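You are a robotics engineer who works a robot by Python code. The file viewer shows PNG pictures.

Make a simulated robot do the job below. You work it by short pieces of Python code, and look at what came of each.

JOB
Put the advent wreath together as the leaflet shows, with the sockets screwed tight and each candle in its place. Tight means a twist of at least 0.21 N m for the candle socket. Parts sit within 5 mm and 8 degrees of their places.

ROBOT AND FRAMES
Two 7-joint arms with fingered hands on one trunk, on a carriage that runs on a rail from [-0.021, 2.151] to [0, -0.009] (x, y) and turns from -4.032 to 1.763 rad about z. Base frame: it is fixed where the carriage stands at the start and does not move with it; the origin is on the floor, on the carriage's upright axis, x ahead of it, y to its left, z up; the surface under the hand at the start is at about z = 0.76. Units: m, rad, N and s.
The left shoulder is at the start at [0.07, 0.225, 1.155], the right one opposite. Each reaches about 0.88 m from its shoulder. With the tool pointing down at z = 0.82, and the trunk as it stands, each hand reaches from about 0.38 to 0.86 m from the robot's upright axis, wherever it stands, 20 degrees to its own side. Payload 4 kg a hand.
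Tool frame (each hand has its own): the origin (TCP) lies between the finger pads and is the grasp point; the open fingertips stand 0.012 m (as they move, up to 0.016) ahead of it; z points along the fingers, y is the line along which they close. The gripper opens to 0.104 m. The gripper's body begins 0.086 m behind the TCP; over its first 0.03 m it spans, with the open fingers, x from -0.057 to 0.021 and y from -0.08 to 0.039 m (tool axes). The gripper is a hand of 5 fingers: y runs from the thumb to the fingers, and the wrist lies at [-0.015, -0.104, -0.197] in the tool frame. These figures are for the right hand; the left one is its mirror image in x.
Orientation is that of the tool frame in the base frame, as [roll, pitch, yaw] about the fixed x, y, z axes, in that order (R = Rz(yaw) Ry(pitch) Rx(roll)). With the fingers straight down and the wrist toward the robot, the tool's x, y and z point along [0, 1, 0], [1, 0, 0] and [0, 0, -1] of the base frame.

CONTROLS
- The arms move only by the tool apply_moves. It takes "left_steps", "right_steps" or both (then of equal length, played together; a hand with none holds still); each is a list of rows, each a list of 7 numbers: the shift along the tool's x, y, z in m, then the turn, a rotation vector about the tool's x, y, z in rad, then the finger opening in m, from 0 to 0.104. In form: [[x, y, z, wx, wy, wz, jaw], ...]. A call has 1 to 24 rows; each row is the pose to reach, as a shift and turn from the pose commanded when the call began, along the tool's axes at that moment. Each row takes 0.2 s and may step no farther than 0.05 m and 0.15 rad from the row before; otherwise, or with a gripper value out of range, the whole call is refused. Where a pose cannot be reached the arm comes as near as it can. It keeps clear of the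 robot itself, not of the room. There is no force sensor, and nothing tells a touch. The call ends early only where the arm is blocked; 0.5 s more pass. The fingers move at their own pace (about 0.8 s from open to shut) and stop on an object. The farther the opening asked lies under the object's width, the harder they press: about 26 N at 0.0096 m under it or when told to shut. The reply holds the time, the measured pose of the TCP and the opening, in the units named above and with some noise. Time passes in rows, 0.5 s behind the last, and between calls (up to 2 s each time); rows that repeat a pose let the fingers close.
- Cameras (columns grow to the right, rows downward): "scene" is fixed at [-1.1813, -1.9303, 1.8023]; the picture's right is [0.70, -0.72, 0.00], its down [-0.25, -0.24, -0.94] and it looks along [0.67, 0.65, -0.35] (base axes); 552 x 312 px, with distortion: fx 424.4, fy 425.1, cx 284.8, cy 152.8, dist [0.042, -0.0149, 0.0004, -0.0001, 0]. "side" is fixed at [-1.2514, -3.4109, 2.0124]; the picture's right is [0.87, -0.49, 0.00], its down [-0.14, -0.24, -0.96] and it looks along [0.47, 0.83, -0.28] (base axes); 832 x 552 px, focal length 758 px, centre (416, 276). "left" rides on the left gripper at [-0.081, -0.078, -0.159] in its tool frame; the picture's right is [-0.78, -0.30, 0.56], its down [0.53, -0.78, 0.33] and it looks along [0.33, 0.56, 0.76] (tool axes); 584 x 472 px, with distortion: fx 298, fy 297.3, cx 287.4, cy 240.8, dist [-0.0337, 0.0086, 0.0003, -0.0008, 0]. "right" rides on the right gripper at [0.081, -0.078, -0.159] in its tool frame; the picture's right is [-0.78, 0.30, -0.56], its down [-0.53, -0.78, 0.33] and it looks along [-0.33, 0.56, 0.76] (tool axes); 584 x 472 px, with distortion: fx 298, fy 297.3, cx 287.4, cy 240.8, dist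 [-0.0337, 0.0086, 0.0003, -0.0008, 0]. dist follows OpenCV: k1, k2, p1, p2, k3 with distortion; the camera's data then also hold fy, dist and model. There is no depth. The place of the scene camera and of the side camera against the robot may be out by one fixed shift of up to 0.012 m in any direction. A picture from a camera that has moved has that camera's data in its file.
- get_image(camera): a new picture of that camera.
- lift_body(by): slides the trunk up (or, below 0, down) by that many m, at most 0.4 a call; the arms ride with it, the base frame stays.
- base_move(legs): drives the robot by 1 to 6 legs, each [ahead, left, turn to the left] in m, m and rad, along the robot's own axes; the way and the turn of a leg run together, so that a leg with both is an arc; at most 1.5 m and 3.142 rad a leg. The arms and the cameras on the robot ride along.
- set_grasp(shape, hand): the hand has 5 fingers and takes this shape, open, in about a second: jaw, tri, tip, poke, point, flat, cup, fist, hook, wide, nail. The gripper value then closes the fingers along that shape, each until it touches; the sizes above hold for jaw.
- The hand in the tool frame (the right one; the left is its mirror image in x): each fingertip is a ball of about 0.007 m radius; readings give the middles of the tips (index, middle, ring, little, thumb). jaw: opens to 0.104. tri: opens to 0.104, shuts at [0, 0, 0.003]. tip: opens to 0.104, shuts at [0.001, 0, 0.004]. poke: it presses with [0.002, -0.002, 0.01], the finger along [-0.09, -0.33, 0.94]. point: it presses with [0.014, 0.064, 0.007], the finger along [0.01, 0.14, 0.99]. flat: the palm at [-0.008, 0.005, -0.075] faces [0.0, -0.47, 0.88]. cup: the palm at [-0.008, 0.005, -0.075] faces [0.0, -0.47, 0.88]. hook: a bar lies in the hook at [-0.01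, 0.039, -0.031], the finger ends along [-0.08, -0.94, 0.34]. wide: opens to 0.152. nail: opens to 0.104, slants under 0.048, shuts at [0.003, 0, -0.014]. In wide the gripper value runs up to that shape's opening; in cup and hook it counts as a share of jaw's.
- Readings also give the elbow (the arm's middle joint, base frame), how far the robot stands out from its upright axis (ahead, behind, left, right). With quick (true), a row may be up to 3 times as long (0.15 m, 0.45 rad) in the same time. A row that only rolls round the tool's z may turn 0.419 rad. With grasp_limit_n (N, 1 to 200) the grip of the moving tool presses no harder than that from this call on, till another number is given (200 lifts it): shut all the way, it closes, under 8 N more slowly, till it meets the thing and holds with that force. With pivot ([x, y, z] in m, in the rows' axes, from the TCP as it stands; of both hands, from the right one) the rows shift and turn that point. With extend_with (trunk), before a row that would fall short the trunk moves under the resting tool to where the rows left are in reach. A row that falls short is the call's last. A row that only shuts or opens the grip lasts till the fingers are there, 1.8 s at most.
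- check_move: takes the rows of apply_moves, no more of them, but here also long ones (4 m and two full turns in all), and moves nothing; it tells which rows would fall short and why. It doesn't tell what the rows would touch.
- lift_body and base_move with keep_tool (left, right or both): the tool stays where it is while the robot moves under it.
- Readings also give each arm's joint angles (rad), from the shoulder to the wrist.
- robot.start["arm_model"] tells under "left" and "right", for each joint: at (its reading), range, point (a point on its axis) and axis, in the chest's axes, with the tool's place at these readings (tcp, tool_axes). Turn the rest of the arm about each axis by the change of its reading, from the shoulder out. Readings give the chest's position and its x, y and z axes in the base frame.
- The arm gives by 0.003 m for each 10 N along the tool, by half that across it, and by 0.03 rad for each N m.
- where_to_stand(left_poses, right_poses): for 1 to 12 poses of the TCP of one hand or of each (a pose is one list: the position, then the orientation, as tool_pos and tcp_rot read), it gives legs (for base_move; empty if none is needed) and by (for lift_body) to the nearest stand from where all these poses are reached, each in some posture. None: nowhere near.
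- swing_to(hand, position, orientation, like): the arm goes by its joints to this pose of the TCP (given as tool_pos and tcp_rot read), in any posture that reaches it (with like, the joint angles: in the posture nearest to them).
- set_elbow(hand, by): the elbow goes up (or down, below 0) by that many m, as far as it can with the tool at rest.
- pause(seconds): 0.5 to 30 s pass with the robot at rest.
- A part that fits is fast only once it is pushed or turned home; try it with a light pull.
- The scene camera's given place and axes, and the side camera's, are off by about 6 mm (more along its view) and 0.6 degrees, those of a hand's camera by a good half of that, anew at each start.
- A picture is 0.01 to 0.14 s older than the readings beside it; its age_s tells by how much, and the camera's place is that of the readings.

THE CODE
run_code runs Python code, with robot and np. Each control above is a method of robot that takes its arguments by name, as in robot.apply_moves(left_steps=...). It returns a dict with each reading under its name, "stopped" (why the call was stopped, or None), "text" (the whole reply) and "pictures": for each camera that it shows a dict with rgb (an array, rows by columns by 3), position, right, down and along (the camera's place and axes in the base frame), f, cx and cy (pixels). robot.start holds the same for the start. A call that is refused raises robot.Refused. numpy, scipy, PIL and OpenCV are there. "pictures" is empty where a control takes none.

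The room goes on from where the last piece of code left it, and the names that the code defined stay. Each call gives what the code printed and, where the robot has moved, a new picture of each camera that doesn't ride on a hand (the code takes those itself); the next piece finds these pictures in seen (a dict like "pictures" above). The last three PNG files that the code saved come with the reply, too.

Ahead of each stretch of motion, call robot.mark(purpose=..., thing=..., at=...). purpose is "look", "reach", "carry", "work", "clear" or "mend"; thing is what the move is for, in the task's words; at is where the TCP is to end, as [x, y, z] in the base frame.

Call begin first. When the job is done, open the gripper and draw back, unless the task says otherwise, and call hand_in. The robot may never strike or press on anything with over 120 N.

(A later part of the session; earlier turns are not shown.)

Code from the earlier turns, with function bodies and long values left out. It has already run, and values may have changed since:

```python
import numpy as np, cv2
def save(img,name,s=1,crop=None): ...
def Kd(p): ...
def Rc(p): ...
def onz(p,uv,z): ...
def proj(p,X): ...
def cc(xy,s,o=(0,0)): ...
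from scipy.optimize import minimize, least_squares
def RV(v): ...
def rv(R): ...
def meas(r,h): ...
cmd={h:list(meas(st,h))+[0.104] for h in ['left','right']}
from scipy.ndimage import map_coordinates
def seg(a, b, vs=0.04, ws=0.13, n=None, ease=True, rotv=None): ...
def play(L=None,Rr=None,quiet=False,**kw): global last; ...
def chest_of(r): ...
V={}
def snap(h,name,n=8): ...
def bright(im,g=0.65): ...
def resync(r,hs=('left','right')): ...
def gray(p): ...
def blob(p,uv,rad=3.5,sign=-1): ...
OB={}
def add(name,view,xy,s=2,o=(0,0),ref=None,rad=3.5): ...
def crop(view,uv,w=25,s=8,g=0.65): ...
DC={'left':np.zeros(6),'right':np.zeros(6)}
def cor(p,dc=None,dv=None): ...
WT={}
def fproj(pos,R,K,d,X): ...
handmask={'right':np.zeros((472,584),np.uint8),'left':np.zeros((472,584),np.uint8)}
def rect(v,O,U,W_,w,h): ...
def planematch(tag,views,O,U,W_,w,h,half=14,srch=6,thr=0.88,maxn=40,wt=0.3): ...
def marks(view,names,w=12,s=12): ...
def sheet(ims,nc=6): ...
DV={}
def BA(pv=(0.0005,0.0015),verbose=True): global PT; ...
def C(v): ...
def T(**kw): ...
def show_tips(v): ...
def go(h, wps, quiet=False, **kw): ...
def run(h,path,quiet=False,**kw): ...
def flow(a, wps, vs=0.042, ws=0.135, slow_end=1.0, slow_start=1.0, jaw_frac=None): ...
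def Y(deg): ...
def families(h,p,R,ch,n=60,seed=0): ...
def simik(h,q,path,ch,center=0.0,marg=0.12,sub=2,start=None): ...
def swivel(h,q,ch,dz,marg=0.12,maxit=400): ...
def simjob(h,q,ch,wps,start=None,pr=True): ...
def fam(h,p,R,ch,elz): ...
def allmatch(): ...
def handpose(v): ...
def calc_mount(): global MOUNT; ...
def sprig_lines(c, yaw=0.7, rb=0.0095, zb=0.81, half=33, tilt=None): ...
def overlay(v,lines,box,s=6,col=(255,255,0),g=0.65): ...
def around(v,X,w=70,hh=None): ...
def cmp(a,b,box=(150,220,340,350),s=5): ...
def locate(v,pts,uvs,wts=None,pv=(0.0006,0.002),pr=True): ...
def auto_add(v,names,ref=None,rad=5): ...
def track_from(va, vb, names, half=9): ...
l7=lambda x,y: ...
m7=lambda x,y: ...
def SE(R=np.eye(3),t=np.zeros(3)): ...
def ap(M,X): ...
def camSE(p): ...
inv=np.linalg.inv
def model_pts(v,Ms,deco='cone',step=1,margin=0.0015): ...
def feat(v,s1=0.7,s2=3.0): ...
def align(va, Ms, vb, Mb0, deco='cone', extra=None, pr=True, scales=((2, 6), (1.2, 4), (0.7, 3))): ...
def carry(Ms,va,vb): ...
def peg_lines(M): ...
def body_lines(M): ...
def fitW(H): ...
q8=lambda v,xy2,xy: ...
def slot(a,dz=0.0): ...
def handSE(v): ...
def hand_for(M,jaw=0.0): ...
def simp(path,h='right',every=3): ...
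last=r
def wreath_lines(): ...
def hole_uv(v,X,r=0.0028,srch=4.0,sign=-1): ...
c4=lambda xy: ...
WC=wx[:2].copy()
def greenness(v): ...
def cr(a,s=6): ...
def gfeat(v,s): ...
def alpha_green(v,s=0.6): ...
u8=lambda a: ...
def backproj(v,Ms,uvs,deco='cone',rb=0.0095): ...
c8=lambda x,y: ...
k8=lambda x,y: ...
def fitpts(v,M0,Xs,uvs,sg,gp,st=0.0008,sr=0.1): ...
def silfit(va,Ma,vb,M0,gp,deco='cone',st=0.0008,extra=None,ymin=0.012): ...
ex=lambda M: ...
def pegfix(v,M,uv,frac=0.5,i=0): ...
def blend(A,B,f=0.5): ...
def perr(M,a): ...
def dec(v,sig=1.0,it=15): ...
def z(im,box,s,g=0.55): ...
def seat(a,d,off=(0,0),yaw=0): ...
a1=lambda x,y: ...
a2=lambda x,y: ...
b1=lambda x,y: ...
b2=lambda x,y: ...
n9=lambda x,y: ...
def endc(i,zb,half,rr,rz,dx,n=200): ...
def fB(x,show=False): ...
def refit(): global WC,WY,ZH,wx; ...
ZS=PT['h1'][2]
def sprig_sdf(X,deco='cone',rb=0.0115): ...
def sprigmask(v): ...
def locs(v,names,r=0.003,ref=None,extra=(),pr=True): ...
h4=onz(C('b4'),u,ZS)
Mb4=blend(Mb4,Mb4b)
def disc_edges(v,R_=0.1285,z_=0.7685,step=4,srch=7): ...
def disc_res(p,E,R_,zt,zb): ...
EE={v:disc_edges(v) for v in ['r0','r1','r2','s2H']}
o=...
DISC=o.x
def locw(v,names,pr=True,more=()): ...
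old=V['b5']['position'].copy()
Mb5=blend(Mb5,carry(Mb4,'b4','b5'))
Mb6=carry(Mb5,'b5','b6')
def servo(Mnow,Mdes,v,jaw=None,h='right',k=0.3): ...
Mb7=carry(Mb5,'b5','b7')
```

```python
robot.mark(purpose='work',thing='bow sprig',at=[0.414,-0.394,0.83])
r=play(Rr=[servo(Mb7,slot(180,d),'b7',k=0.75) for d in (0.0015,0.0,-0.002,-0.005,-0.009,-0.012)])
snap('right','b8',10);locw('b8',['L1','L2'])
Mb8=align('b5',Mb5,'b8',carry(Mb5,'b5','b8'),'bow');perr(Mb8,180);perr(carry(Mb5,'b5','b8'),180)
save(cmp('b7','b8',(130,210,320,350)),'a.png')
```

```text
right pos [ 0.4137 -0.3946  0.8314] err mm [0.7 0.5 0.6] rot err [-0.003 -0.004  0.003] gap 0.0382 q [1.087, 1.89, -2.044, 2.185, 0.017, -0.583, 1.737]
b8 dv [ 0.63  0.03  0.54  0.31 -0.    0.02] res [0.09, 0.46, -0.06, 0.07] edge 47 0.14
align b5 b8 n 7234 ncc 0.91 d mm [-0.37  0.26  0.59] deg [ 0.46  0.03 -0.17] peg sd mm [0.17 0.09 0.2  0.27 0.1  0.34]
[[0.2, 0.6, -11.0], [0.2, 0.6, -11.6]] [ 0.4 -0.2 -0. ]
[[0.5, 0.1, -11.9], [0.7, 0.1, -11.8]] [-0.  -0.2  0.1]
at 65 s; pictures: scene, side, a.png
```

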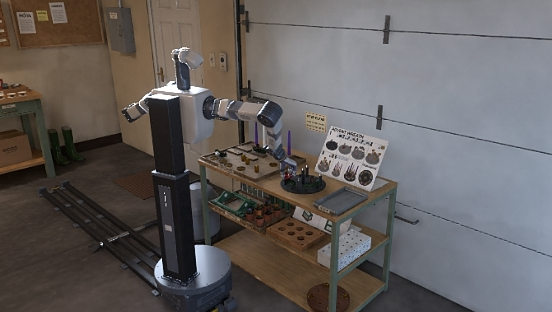

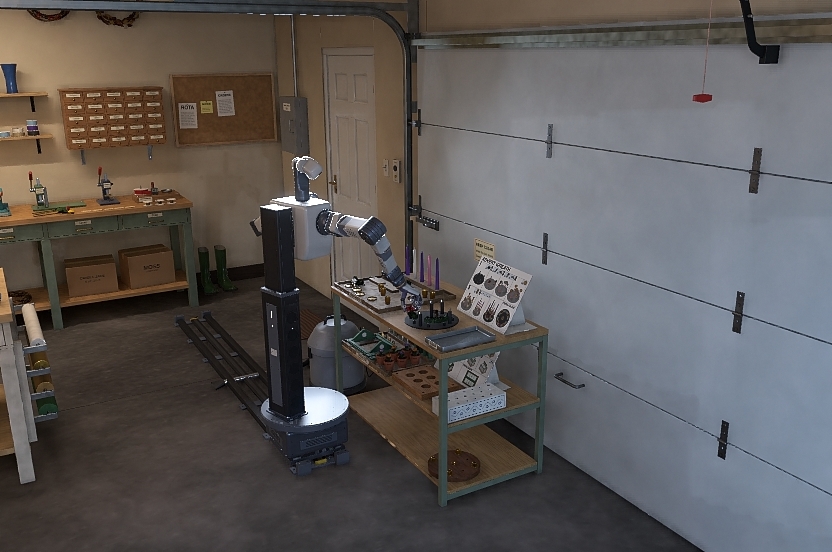

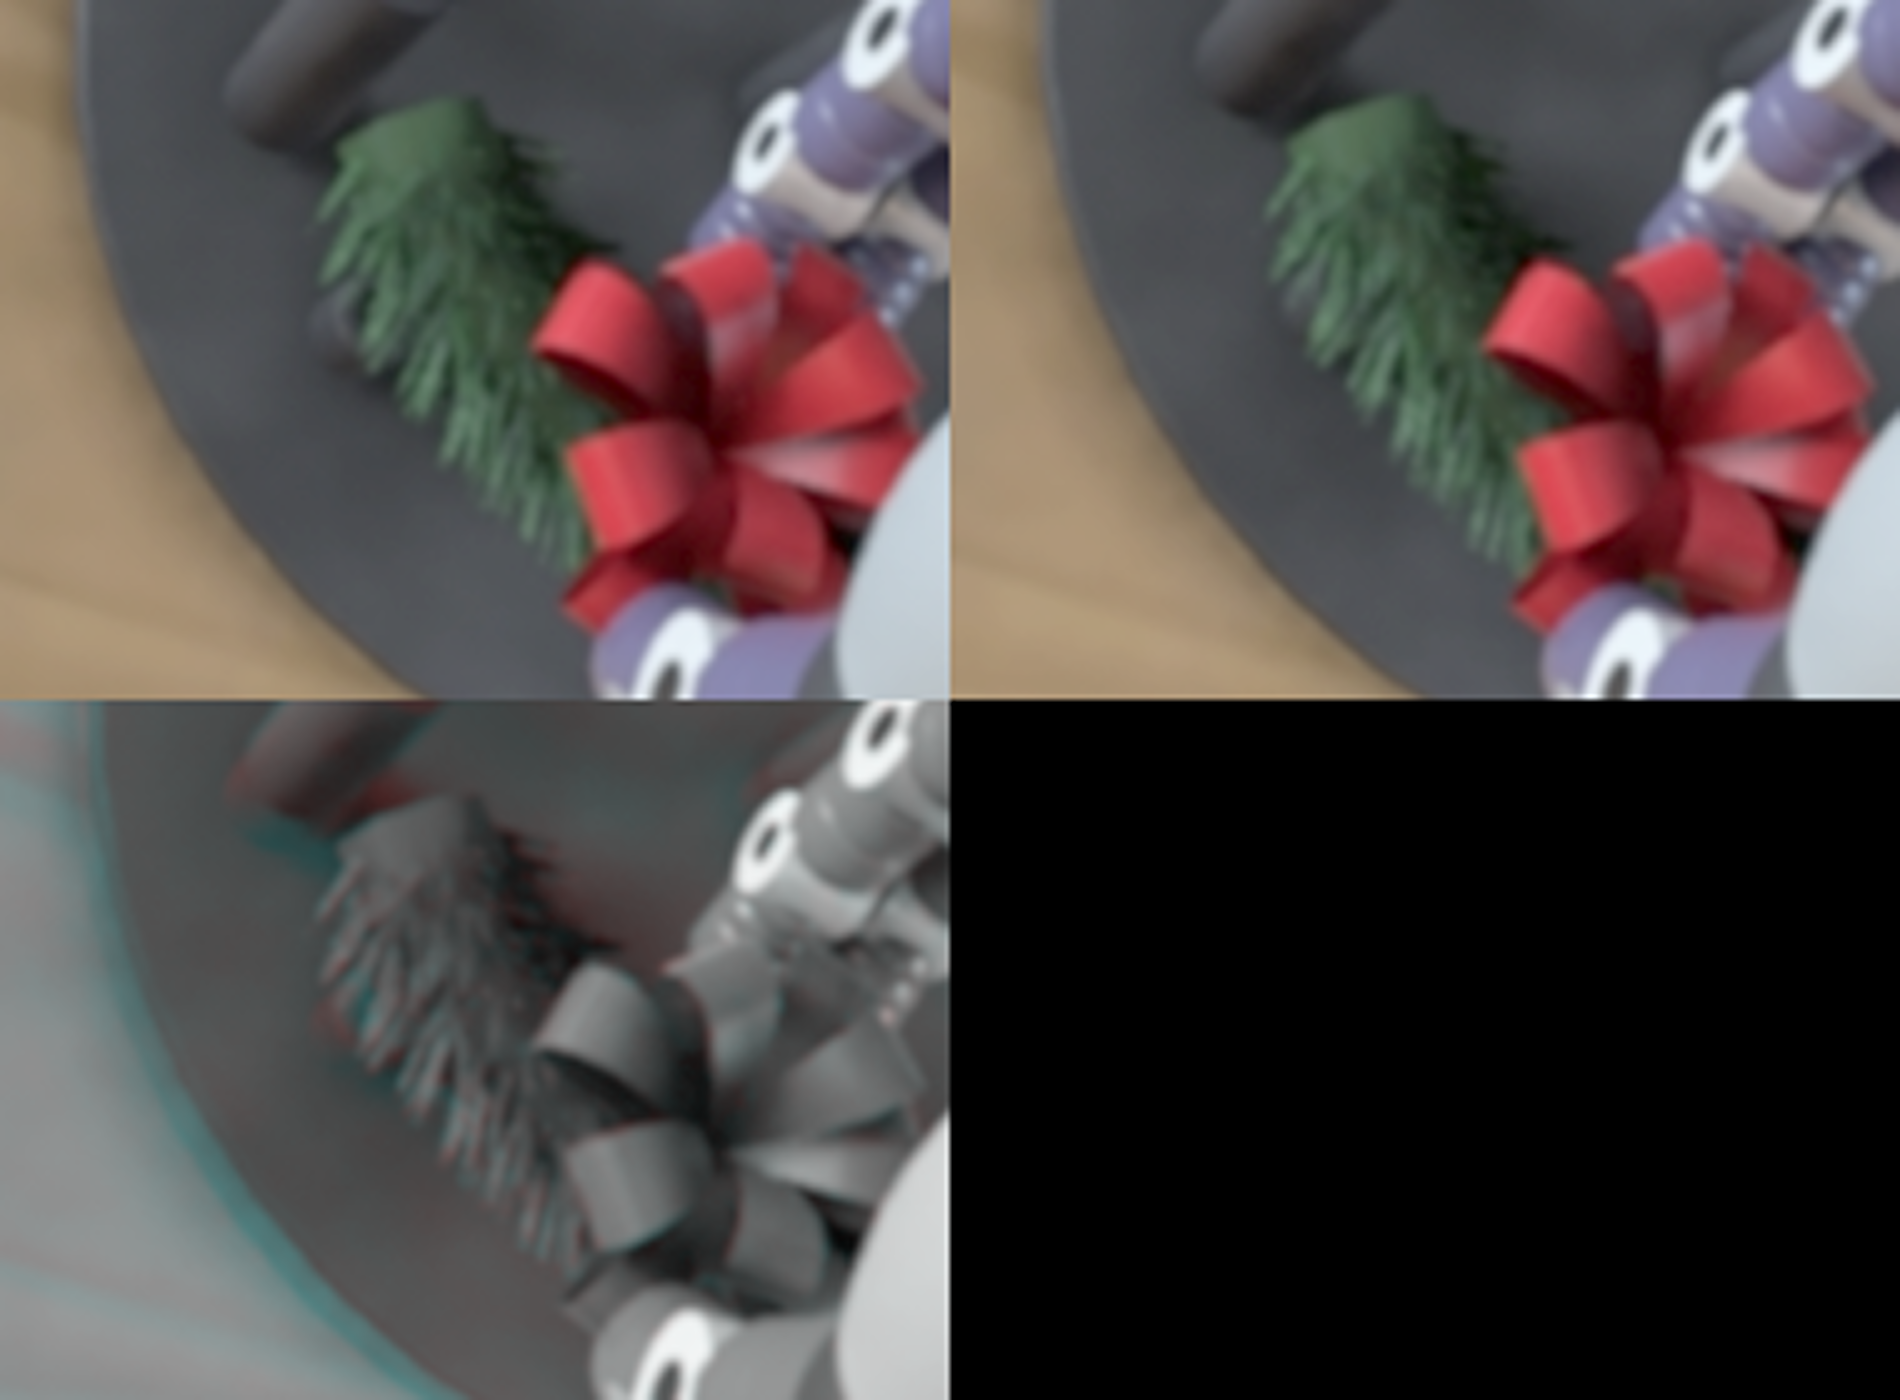

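```python
b=cmd['right'];p0=b[0].copy();Rb=b[1]
r=play(Rr=[[p0+[0,0,-d],Rb,0] for d in (0.003,0.006,0.008)],grasp_limit_n=20)
snap('right','b9',8);locw('b9',['L1','L2']);Mb9=align('b5',Mb5,'b9',Mb8,'bow');perr(Mb9,180)
zc=last['right_tool_pos'][2]
r=play(Rr=[[np.r_[p0[:2],z],Rb,0] for z in (zc-0.003,zc,zc+0.001,zc+0.003,zc+0.004)],grasp_limit_n=1.5)
snap('right','b10',8);locw('b10',['L1','L2']);Mb10=align('b5',Mb5,'b10',blend(Mb9,carry(Mb9,'b9','b10')),'bow');perr(Mb10,180)
```

```text
right pos [ 0.4139 -0.3953  0.8258] err mm [ 0.9 -0.2  3. ] rot err [-0.004 -0.009  0.004] gap 0.0365 q [1.1, 1.876, -2.068, 2.169, -0.01, -0.581, 1.763]
b9 dv [ 0.6  -0.22  0.87  1.21  0.03 -0.84] res [0.0, 0.27, -0.08, 0.05] edge 48 0.12
align b5 b9 n 7152 ncc 0.89 d mm [-0.25 -0.36 -3.49] deg [ 0.66 -0.56 -0.01] peg sd mm [0.2  0.11 0.24 0.33 0.12 0.4 ]
[[0.3, 0.7, -14.0], [0.3, 0.7, -15.5]] [ 1.1 -0.8 -0.1]
right pos [ 0.4133 -0.3952  0.83  ] err mm [ 0.3 -0.1  0.2] rot err [ 0.002 -0.003  0.003] gap 0.0387 q [1.086, 1.888, -2.046, 2.18, 0.016, -0.574, 1.74]
b10 dv [-0.45  0.09  0.01  1.8  -3.07 -1.23] res [0.03, 0.31, -0.02, 0.16] edge 47 0.1
align b5 b10 n 7225 ncc 0.90 d mm [ 0.13 -0.17  0.19] deg [ 0.11 -0.09  0.11] peg sd mm [0.18 0.11 0.23 0.3  0.12 0.38]
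[[-0.2, 0.5, -11.8], [-0.1, 0.5, -13.6]] [ 1.3 -0.6  0.1]
at 68 s; pictures: scene, side
```

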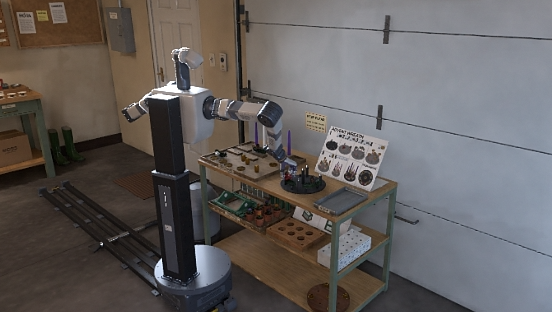

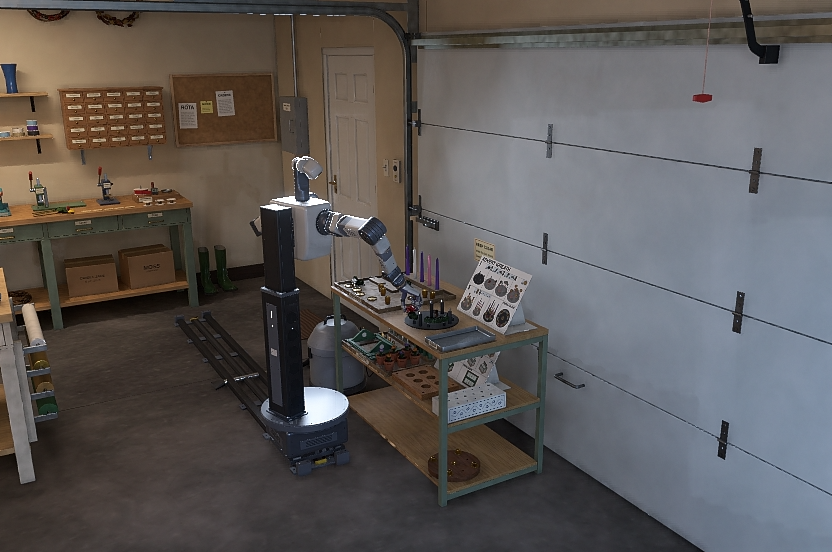

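```python
r=play(Rr=[[np.r_[p0[:2],z],Rb,0] for z in (zc+0.0055,zc+0.007)])
snap('right','b11',8);locw('b11',['L1','L2']);Mb11=align('b5',Mb5,'b11',blend(Mb10,carry(Mb10,'b10','b11')),'bow');perr(Mb11,180)
save(cmp('b9','b11',(130,210,320,350)),'a.png')
```

```text
right pos [ 0.4131 -0.3946  0.8322] err mm [ 0.1  0.5 -0.6] rot err [ 0.002 -0.003  0.005] gap 0.0387 q [1.079, 1.895, -2.03, 2.187, 0.035, -0.574, 1.724]
b11 dv [-0.11 -1.26  0.36  0.44 -2.15  1.07] res [0.1, 0.36, -0.06, -0.08] edge 48 0.12
align b5 b11 n 7233 ncc 0.89 d mm [-0.07  0.48  1.86] deg [ 0.28  0.16 -0.2 ] peg sd mm [0.2  0.11 0.23 0.33 0.11 0.39]
[[-0.1, 1.4, -8.1], [-0.2, 1.4, -10.3]] [ 1.6 -0.4 -0.1]
at 68 s; pictures: scene, side, a.png
```

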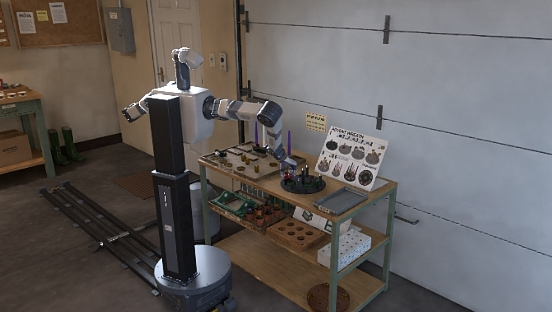

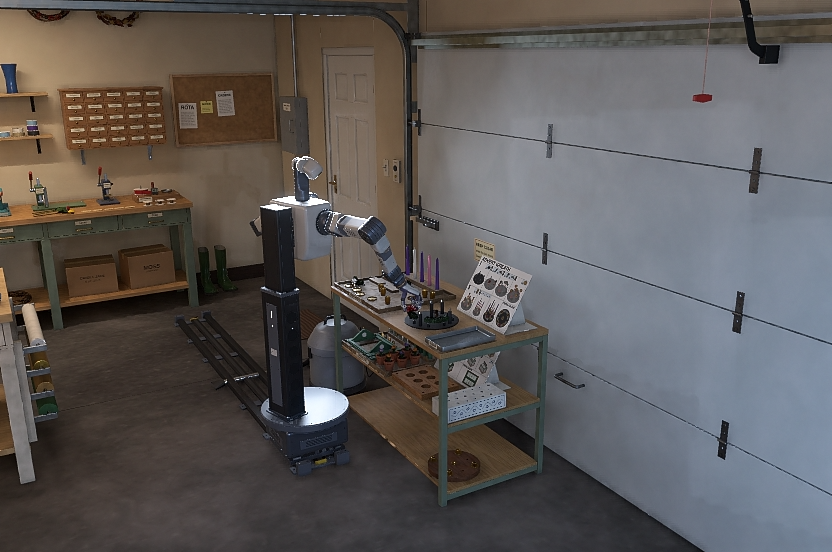

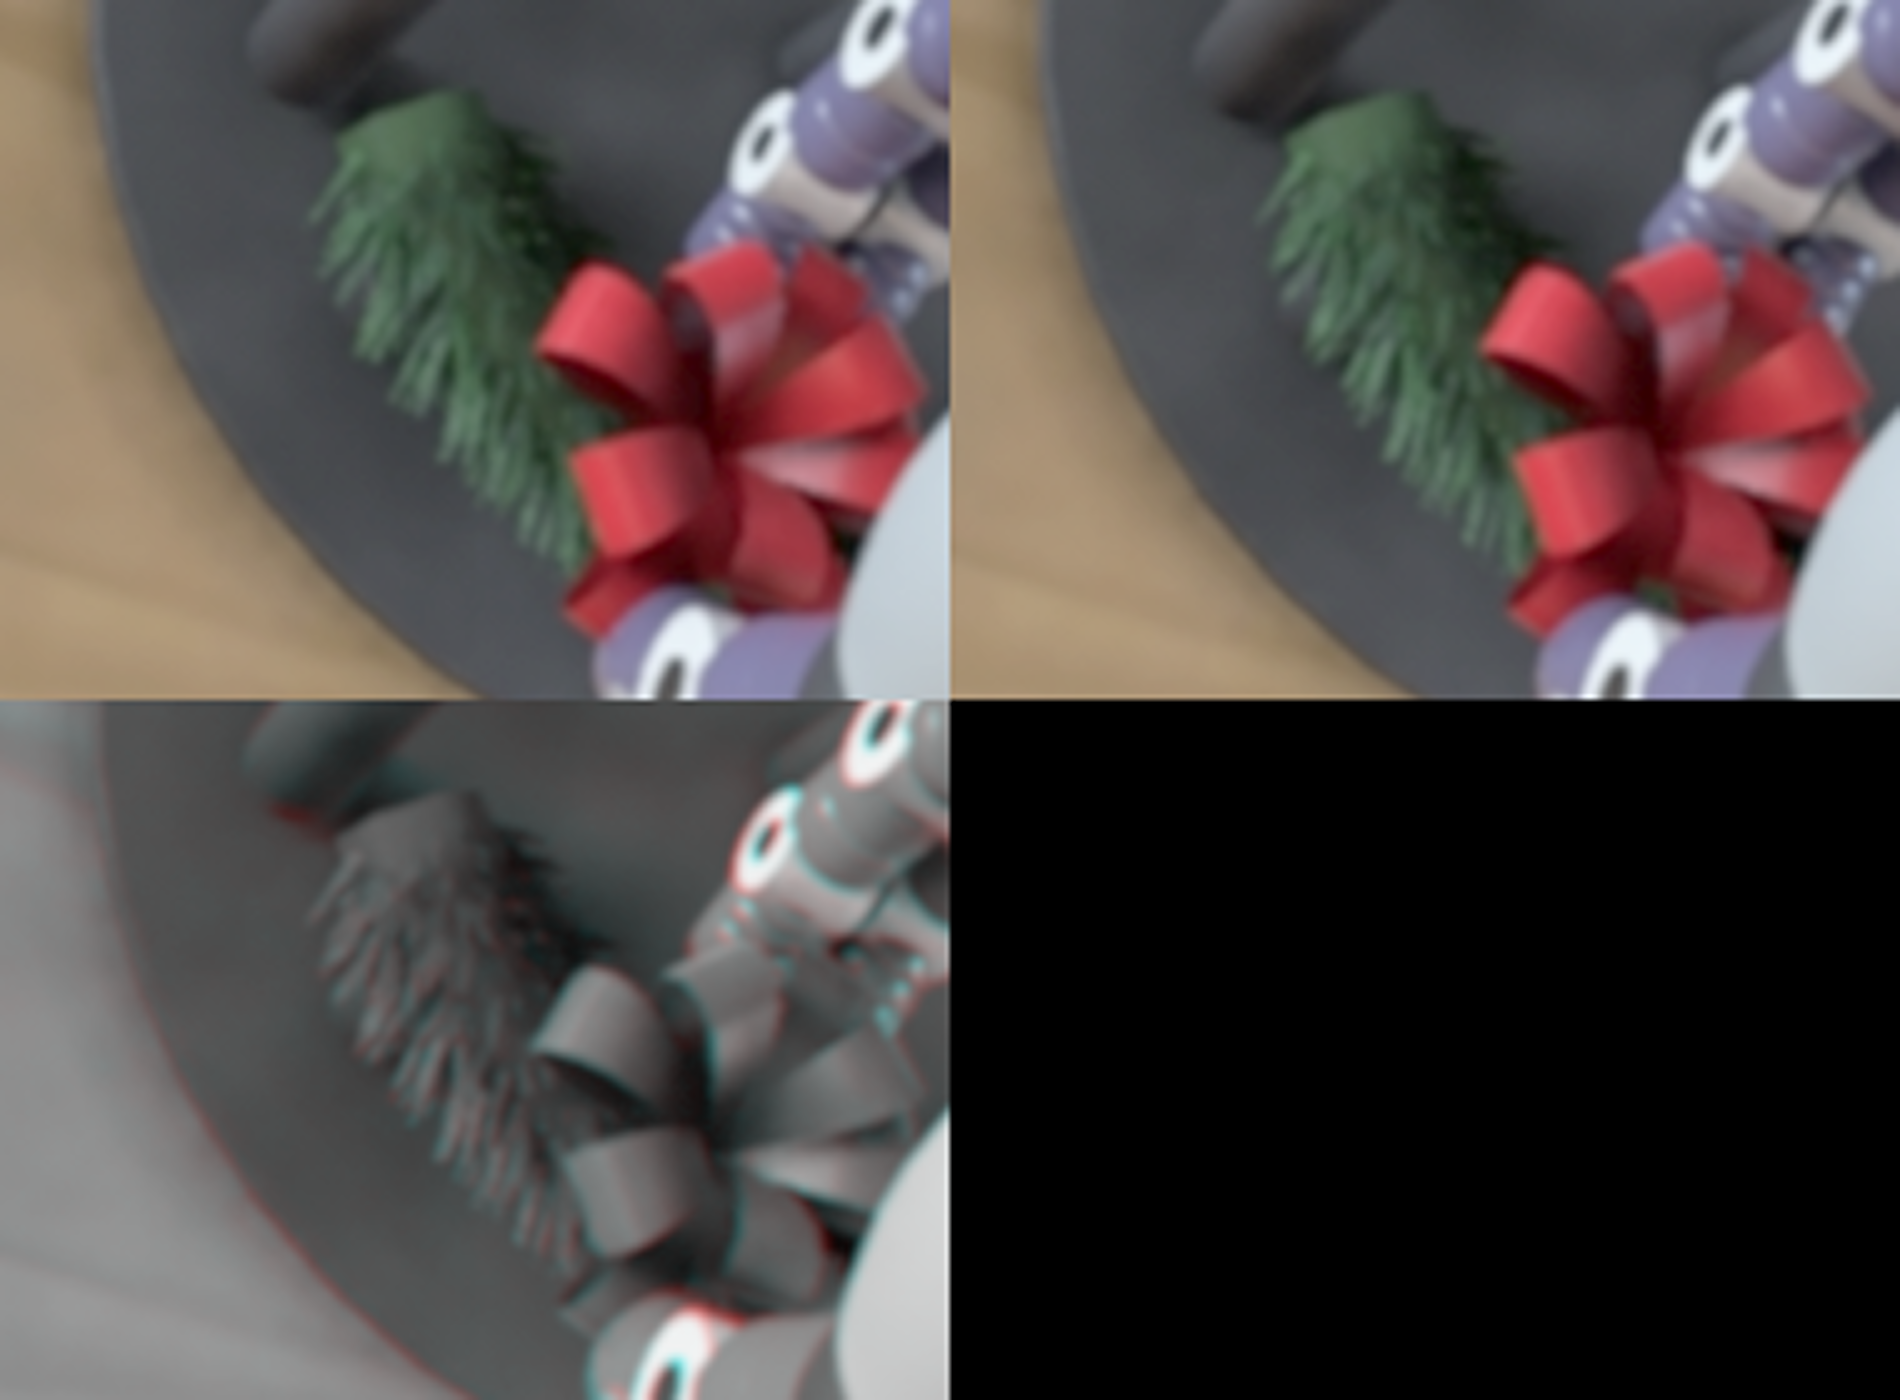

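```python
r=play(Rr=[[np.r_[p0[:2],z],Rb,0] for z in (zc+0.003,zc-0.001,zc-0.005,zc-0.009)],grasp_limit_n=26)
snap('right','b12',8);locw('b12',['L1','L2']);Mb12=align('b5',Mb5,'b12',Mb9,'bow');perr(Mb12,180);print(r['right_fingertips'])
```

```text
right pos [ 0.4133 -0.3949  0.825 ] err mm [0.3 0.2 8.2] rot err [-0.    -0.01   0.001] gap 0.033 q [1.1, 1.873, -2.07, 2.166, -0.016, -0.578, 1.773]
b12 dv [ 0.1  -1.15 -0.11  1.58 -0.79  0.84] res [0.07, 0.25, -0.07, -0.05] edge 44 0.13
align b5 b12 n 7144 ncc 0.88 d mm [-0.14  0.83  0.01] deg [-0.14 -0.03 -0.04] peg sd mm [0.22 0.12 0.25 0.36 0.13 0.41]
[[0.2, 1.4, -14.1], [0.1, 1.4, -15.4]] [ 1.  -0.8 -0.1]
[[0.0102, 0.0234, 0.0043], [-0.0103, 0.0228, 0.0025], [-0.0248, -0.0053, -0.0651], [-0.0368, -0.006, -0.0699], [-0.001, -0.0273, 0.0031]]
at 70 s; pictures: scene, side
```

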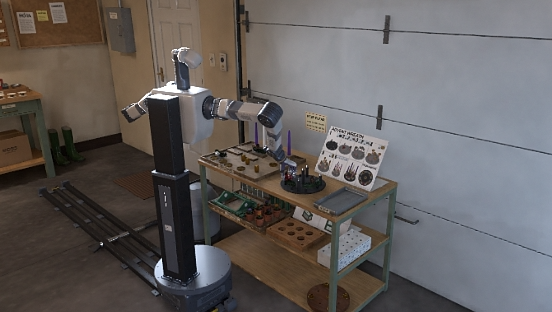

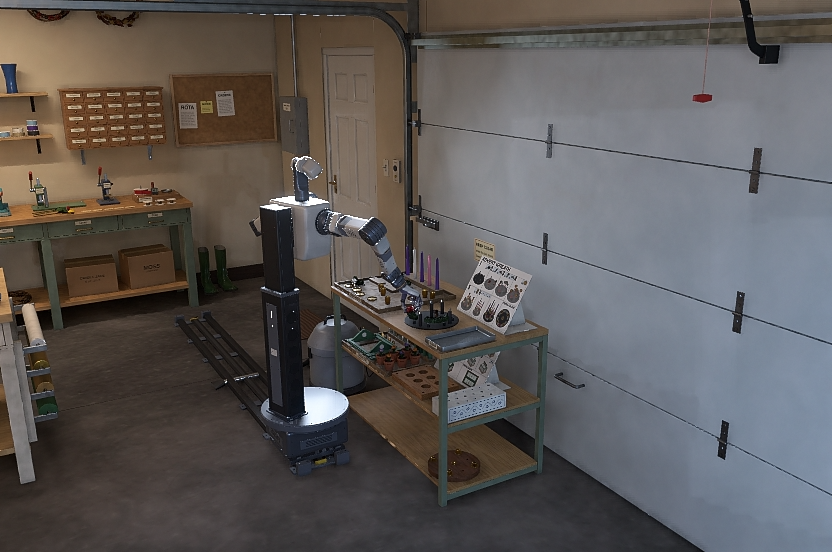

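```python
robot.mark(purpose='clear',thing='bow sprig',at=[0.42,-0.39,0.89])
r=play(Rr=[[np.r_[p0[:2],z],Rb,j] for z,j in ((0.822,0.0),(0.826,0.066),(0.835,0.066),(0.855,0.066),(0.88,0.066))],grasp_limit_n=15)
snap('right','b13',8);locw('b13',['L1','L2'])
save(overlay('b13',wreath_lines()+peg_lines(Mb12)+body_lines(Mb12),(60,140,400,420),4),'a.png')
c1=T(r3=(415,250),l1=(745,170),r4=(442,458),b1=(762,818),s2G=(511,447));print(c1)
for th in (45,60):
    print(th);simjob('right',last['right_joint angles'],chest_of(last),[('a',[0.45,-0.35,0.915],-5),('b',[0.58,-0.1,0.92],th-20),('s1',[0.638,0.102,0.9],th),('dn',[0.638,0.102,0.83],th),('up',[0.63,0.09,0.92],th),('m',[0.6,-0.15,0.92],th-55),('L',[0.542,-0.324,0.91],th-107),('Ldn',[0.542,-0.324,0.82],th-107)])
```

```text
right pos [ 0.4131 -0.3947  0.881 ] err mm [0.1 0.4 1. ] rot err [0.002 0.    0.002] gap 0.0659 q [0.97, 2.009, -1.822, 2.279, 0.241, -0.559, 1.557]
b13 dv [-0.12 -0.32  0.01  3.2  -0.86 -1.34] res [-0.04, 0.2, -0.01, 0.07] edge 50 0.12
(array([0.6384, 0.1023, 0.834 ]), [0.0009, 0.0004, 0.0006, 0.0015, 0.001])
45
    a [ 0.94  1.94 -1.61  2.35  0.44 -0.7   1.46] elbow [ 0.15 -0.53  1.3 ] err 0.0000 marg 0.17
    b [ 1.08  1.16 -1.38  2.04  0.76 -0.99  0.95] elbow [ 0.36 -0.44  1.17] err 0.0000 marg 0.17
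    s1 [ 1.2   0.58 -1.44  1.51  0.93 -0.91  0.57] elbow [ 0.45 -0.28  1.13] err 0.0000 marg 0.53
    dn [ 1.1   0.53 -1.47  1.39  0.86 -0.78  0.56] elbow [ 0.44 -0.26  1.1 ] err 0.0000 marg 0.94
    up [ 1.22  0.63 -1.42  1.59  0.95 -0.94  0.58] elbow [ 0.45 -0.29  1.14] err 0.0000 marg 0.92
    m [ 1.06  1.12 -1.34  2.03  0.62 -1.36  1.49] elbow [ 0.36 -0.44  1.16] err 0.0000 marg 0.48
    L [ 0.94  1.38 -1.3   2.07  0.74 -1.66  2.14] elbow [ 0.3  -0.49  1.19] err 0.0000 marg 0.35
    Ldn [ 0.81  1.27 -1.4   1.92  0.61 -1.51  2.24] elbow [ 0.31 -0.47  1.16] err 0.0000 marg 0.40
60
    a [ 0.94  1.94 -1.61  2.35  0.44 -0.7   1.46] elbow [ 0.15 -0.53  1.3 ] err 0.0000 marg 0.17
    b [ 1.07  1.19 -1.35  1.99  0.98 -0.83  0.55] elbow [ 0.35 -0.45  1.17] err 0.0000 marg 0.17
    s1 [ 1.19  0.59 -1.4   1.43  1.19 -0.84  0.12] elbow [ 0.45 -0.28  1.13] err 0.0000 marg 0.59
    dn [ 1.09  0.54 -1.43  1.31  1.16 -0.72  0.07] elbow [ 0.44 -0.26  1.1 ] err 0.0000 marg 0.94
    up [ 1.21  0.64 -1.39  1.51  1.2  -0.87  0.15] elbow [ 0.45 -0.29  1.14] err 0.0000 marg 0.98
    m [ 1.03  1.19 -1.32  2.03  0.67 -1.15  1.22] elbow [ 0.35 -0.45  1.17] err 0.0000 marg 0.48
    L [ 0.9   1.47 -1.31  2.13  0.67 -1.47  1.95] elbow [ 0.28 -0.5   1.21] err 0.0000 marg 0.38
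    Ldn [ 0.78  1.35 -1.41  1.97  0.5  -1.34  2.07] elbow [ 0.3  -0.49  1.17] err 0.0000 marg 0.43
at 71 s; pictures: scene, side, a.png
```

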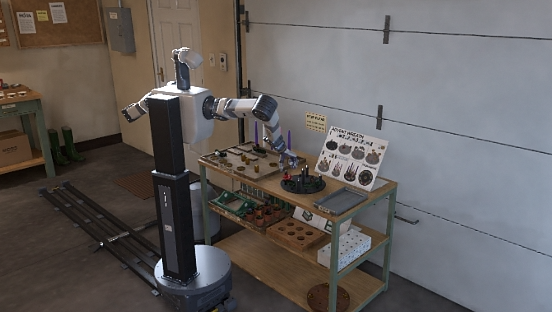

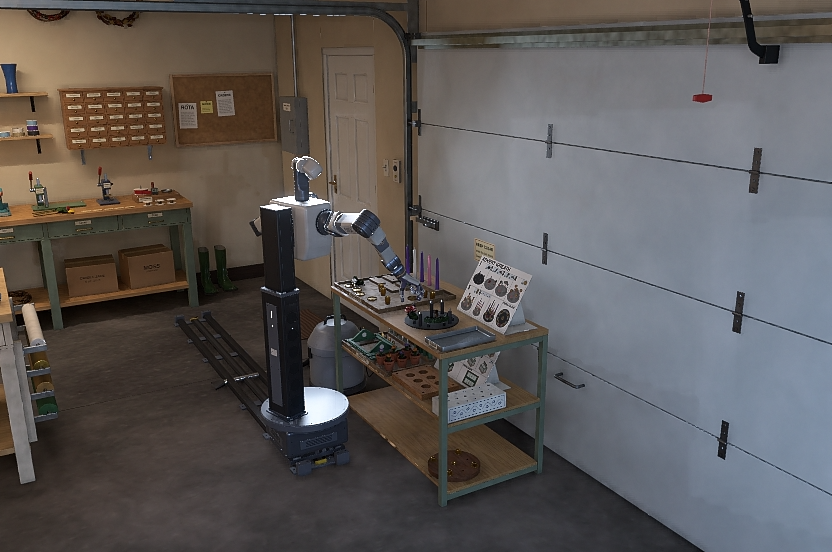

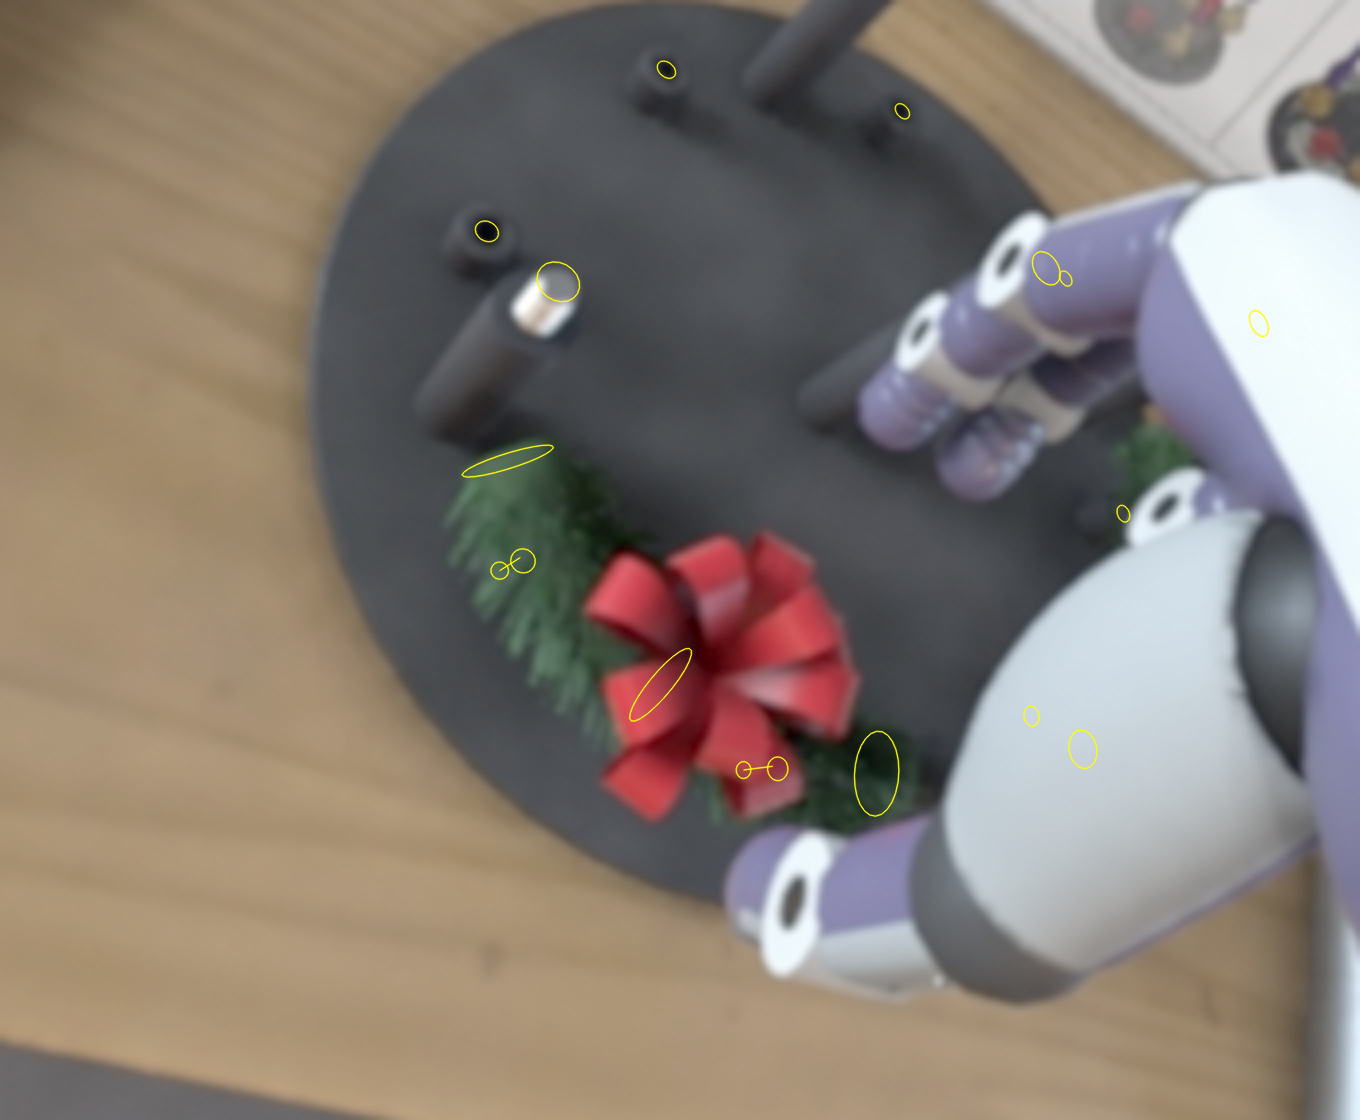

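```python
robot.mark(purpose='reach',thing='second cone sprig',at=[0.638,0.102,0.83])
Rg=Y(42);g=np.array([0.6385,0.1022,0.829])
path=flow(cmd['right'],[[[0.44,-0.36,0.91],Y(-3),0.06],[[0.57,-0.1,0.915],Y(25),0.05],[[g[0],g[1],0.905],Rg,0.046],[[g[0],g[1],0.865],Rg,0.046]],vs=0.045)+[[np.r_[g[:2],z],Rg,0.046] for z in (0.85,0.838,0.831,0.829)]
r=run('right',path)
snap('right','c1',12);locs('c1',['h1','h2'])
save(bright(V['c1']['rgb']),'a.png',2);save(show_tips('c1'),'b.png',1,(500,700,1600,1750))
```

```text
right pos [0.6379 0.1013 0.8322] err mm [-0.6 -0.9  3.2] rot err [ 0.007 -0.006 -0.003] gap 0.0464 q [1.105, 0.536, -1.475, 1.41, 0.806, -0.803, 0.658]
c1 dv [ 0.8  -0.39  0.34  0.93  1.24  0.04] res [[0.15, -0.04], [-0.09, 0.01]]
at 75 s; pictures: scene, side, a.png, b.png
```

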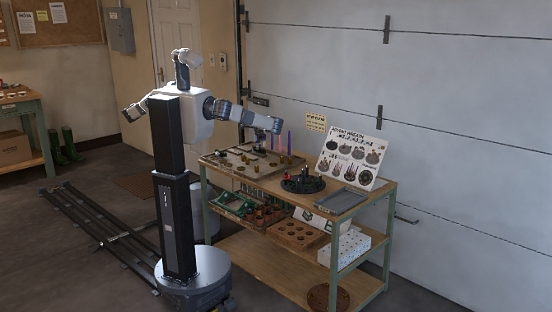

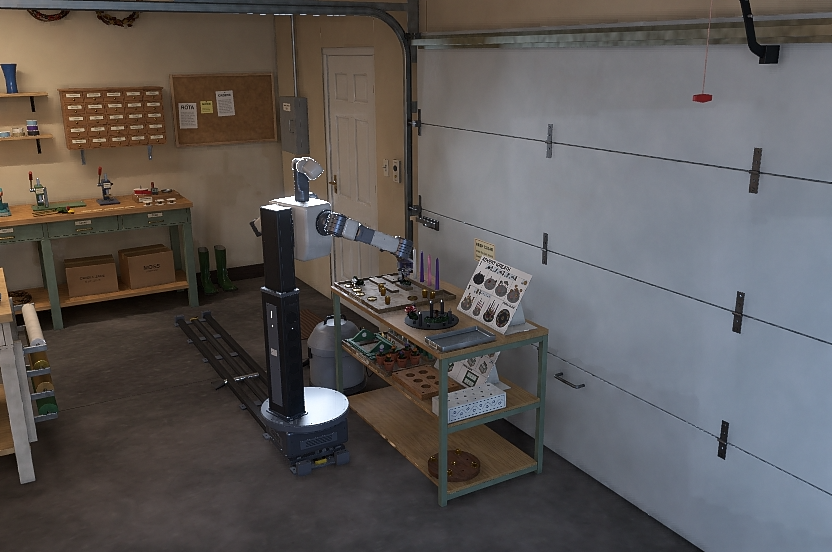

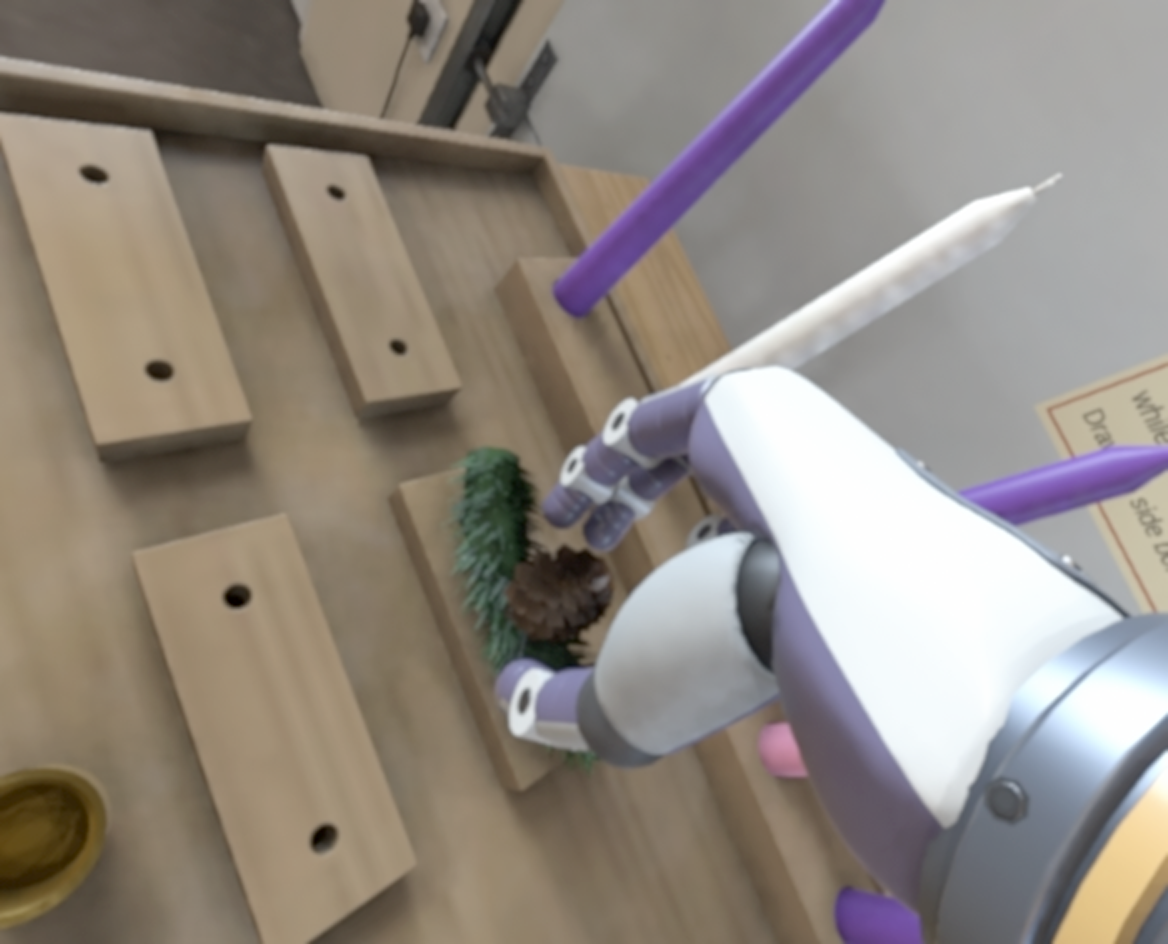

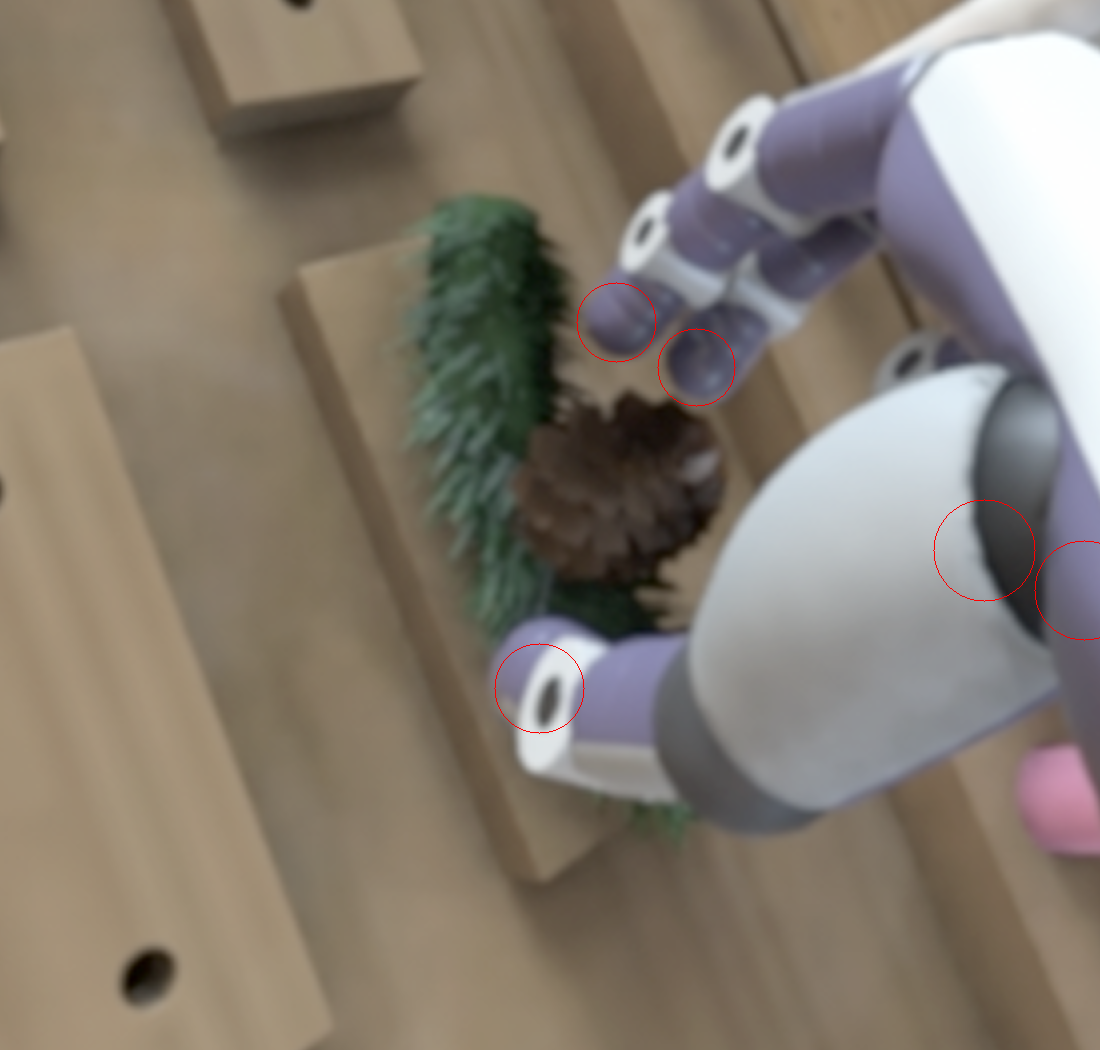

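```python
def addh(n,v,X0,r=0.003):
    u,s_=hole_uv(v,np.array(X0),r=r);OB.setdefault(n,{})[v]=u;WT[n]=0.3;return s_
for n,X0,vs in [('h1',PT['h1'],['c1','b4']),('h2',PT['h2'],['c1','b4']),('h3',[0.5615,0.1405,ZS],['c1','s2G']),('h4',h4,['c1','b4'])]:
    for v in vs: print(n,v,addh(n,v,X0))
BA(verbose=False);calc_mount();refit();ZS=np.mean([PT[n][2] for n in ('h1','h2','h3','h4')])
for n in ('h1','h2','h3','h4'): print(n,PT[n])
for n,X0 in [('h5',[0.563,0.064,ZS]),('h6',[0.646,0.219,ZS])]:
    u,s_=hole_uv('c1',np.array(X0),r=0.003);PT[n]=onz(C('c1'),u,ZS);OB[n]={'c1':u};WT[n]=.3;print(n,PT[n])
print(DC,DV['c1'])
c1=T(r3=(415,250),l1=(745,170),r4=(442,458),c1=(560,594),s2G=(511,447));print(c1)
print(ap(inv(handSE('c1')),c1[0]),(handSE('c1')[:3,3]-cmd['right'][0])*1000)
print([onz(C('c1'),cc(xy,2),ZS) for xy in [(400,484),(521,790)]])
```

```text
h1 c1 73.08677673339844
h1 b4 60.25947952270508
h2 c1 78.17708587646484
h2 b4 80.9344482421875
h3 c1 76.1706771850586
h3 s2G 60.637901306152344
h4 c1 60.4672966003418
h4 b4 61.200439453125
[ 0.5126 -0.4224 -0.2901  0.1021 -0.0005] 0.7809631434976795
h1 [0.5606 0.2181 0.7833]
h2 [0.56   0.2946 0.7835]
h3 [0.5616 0.1396 0.7824]
h4 [0.6452 0.2954 0.7836]
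h5 [0.5623 0.0635 0.7832]
h6 [0.6458 0.2192 0.7832]
{'left': array([-0.0013,  0.0051,  0.0048,  0.0002, -0.0004,  0.0003]), 'right': array([0.0019, 0.0004, 0.001 , 0.0013, 0.0038, 0.0035])} [ 0.0007 -0.0002  0.0002  0.0004  0.0017  0.0007]
(array([0.639 , 0.1019, 0.833 ]), [0.0003, 0.0003, 0.0003, 0.0006, 0.0009])
[ 0.0002 -0.0002 -0.    ] [ 0.751  -0.3397  3.9638]
[array([0.625 , 0.1617, 0.7832]), array([0.6257, 0.0419, 0.7832])]
at 75 s; pictures: none, as the robot has not moved
```

```python
g=cmd['right'][0]+np.array([-0.0003,0.0,-0.001])
r=play(Rr=[[g,Rg,0.036],[g,Rg,0.0]],grasp_limit_n=15);print(r['right_fingertips'])
snap('right','c2',10)
robot.mark(purpose='carry',thing='second cone sprig',at=[0.542,-0.324,0.825])
e=meas(r,'right')[0]-g;g2=g+np.r_[0.5*e[:2],0]
r=play(Rr=[[g2+[0,0,d],Rg,0.0] for d in (0.003,0.007,0.012,0.02,0.035,0.05,0.06)]);print(r['right_fingertips'])
snap('right','c3',12)
save(cmp('c1','c3',(170,210,340,400),4),'a.png');save(bright(V['c3']['rgb']),'b.png',2)
```

```text
right pos [0.6418 0.1039 0.8338] err mm [3.6 1.7 5.8] rot err [ 0.011 -0.007 -0.002] gap 0.0234 q [1.105, 0.534, -1.475, 1.408, 0.808, -0.801, 0.656]
[[0.009, 0.0175, 0.0035], [-0.0086, 0.0154, 0.0046], [-0.0254, -0.0067, -0.0549], [-0.0364, -0.0081, -0.0619], [-0.0004, -0.0229, 0.0031]]
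right pos [0.6397 0.1031 0.8893] err mm [-0.3  0.   1.3] rot err [-0.001 -0.    -0.003] gap 0.0192 q [1.187, 0.565, -1.452, 1.496, 0.881, -0.909, 0.648]
[[0.0079, 0.0141, 0.0033], [-0.0091, 0.0154, 0.0039], [-0.0249, -0.0047, -0.0648], [-0.0375, -0.0057, -0.0697], [0.0004, -0.0172, 0.0029]]
at 79 s; pictures: scene, side, a.png, b.png
```

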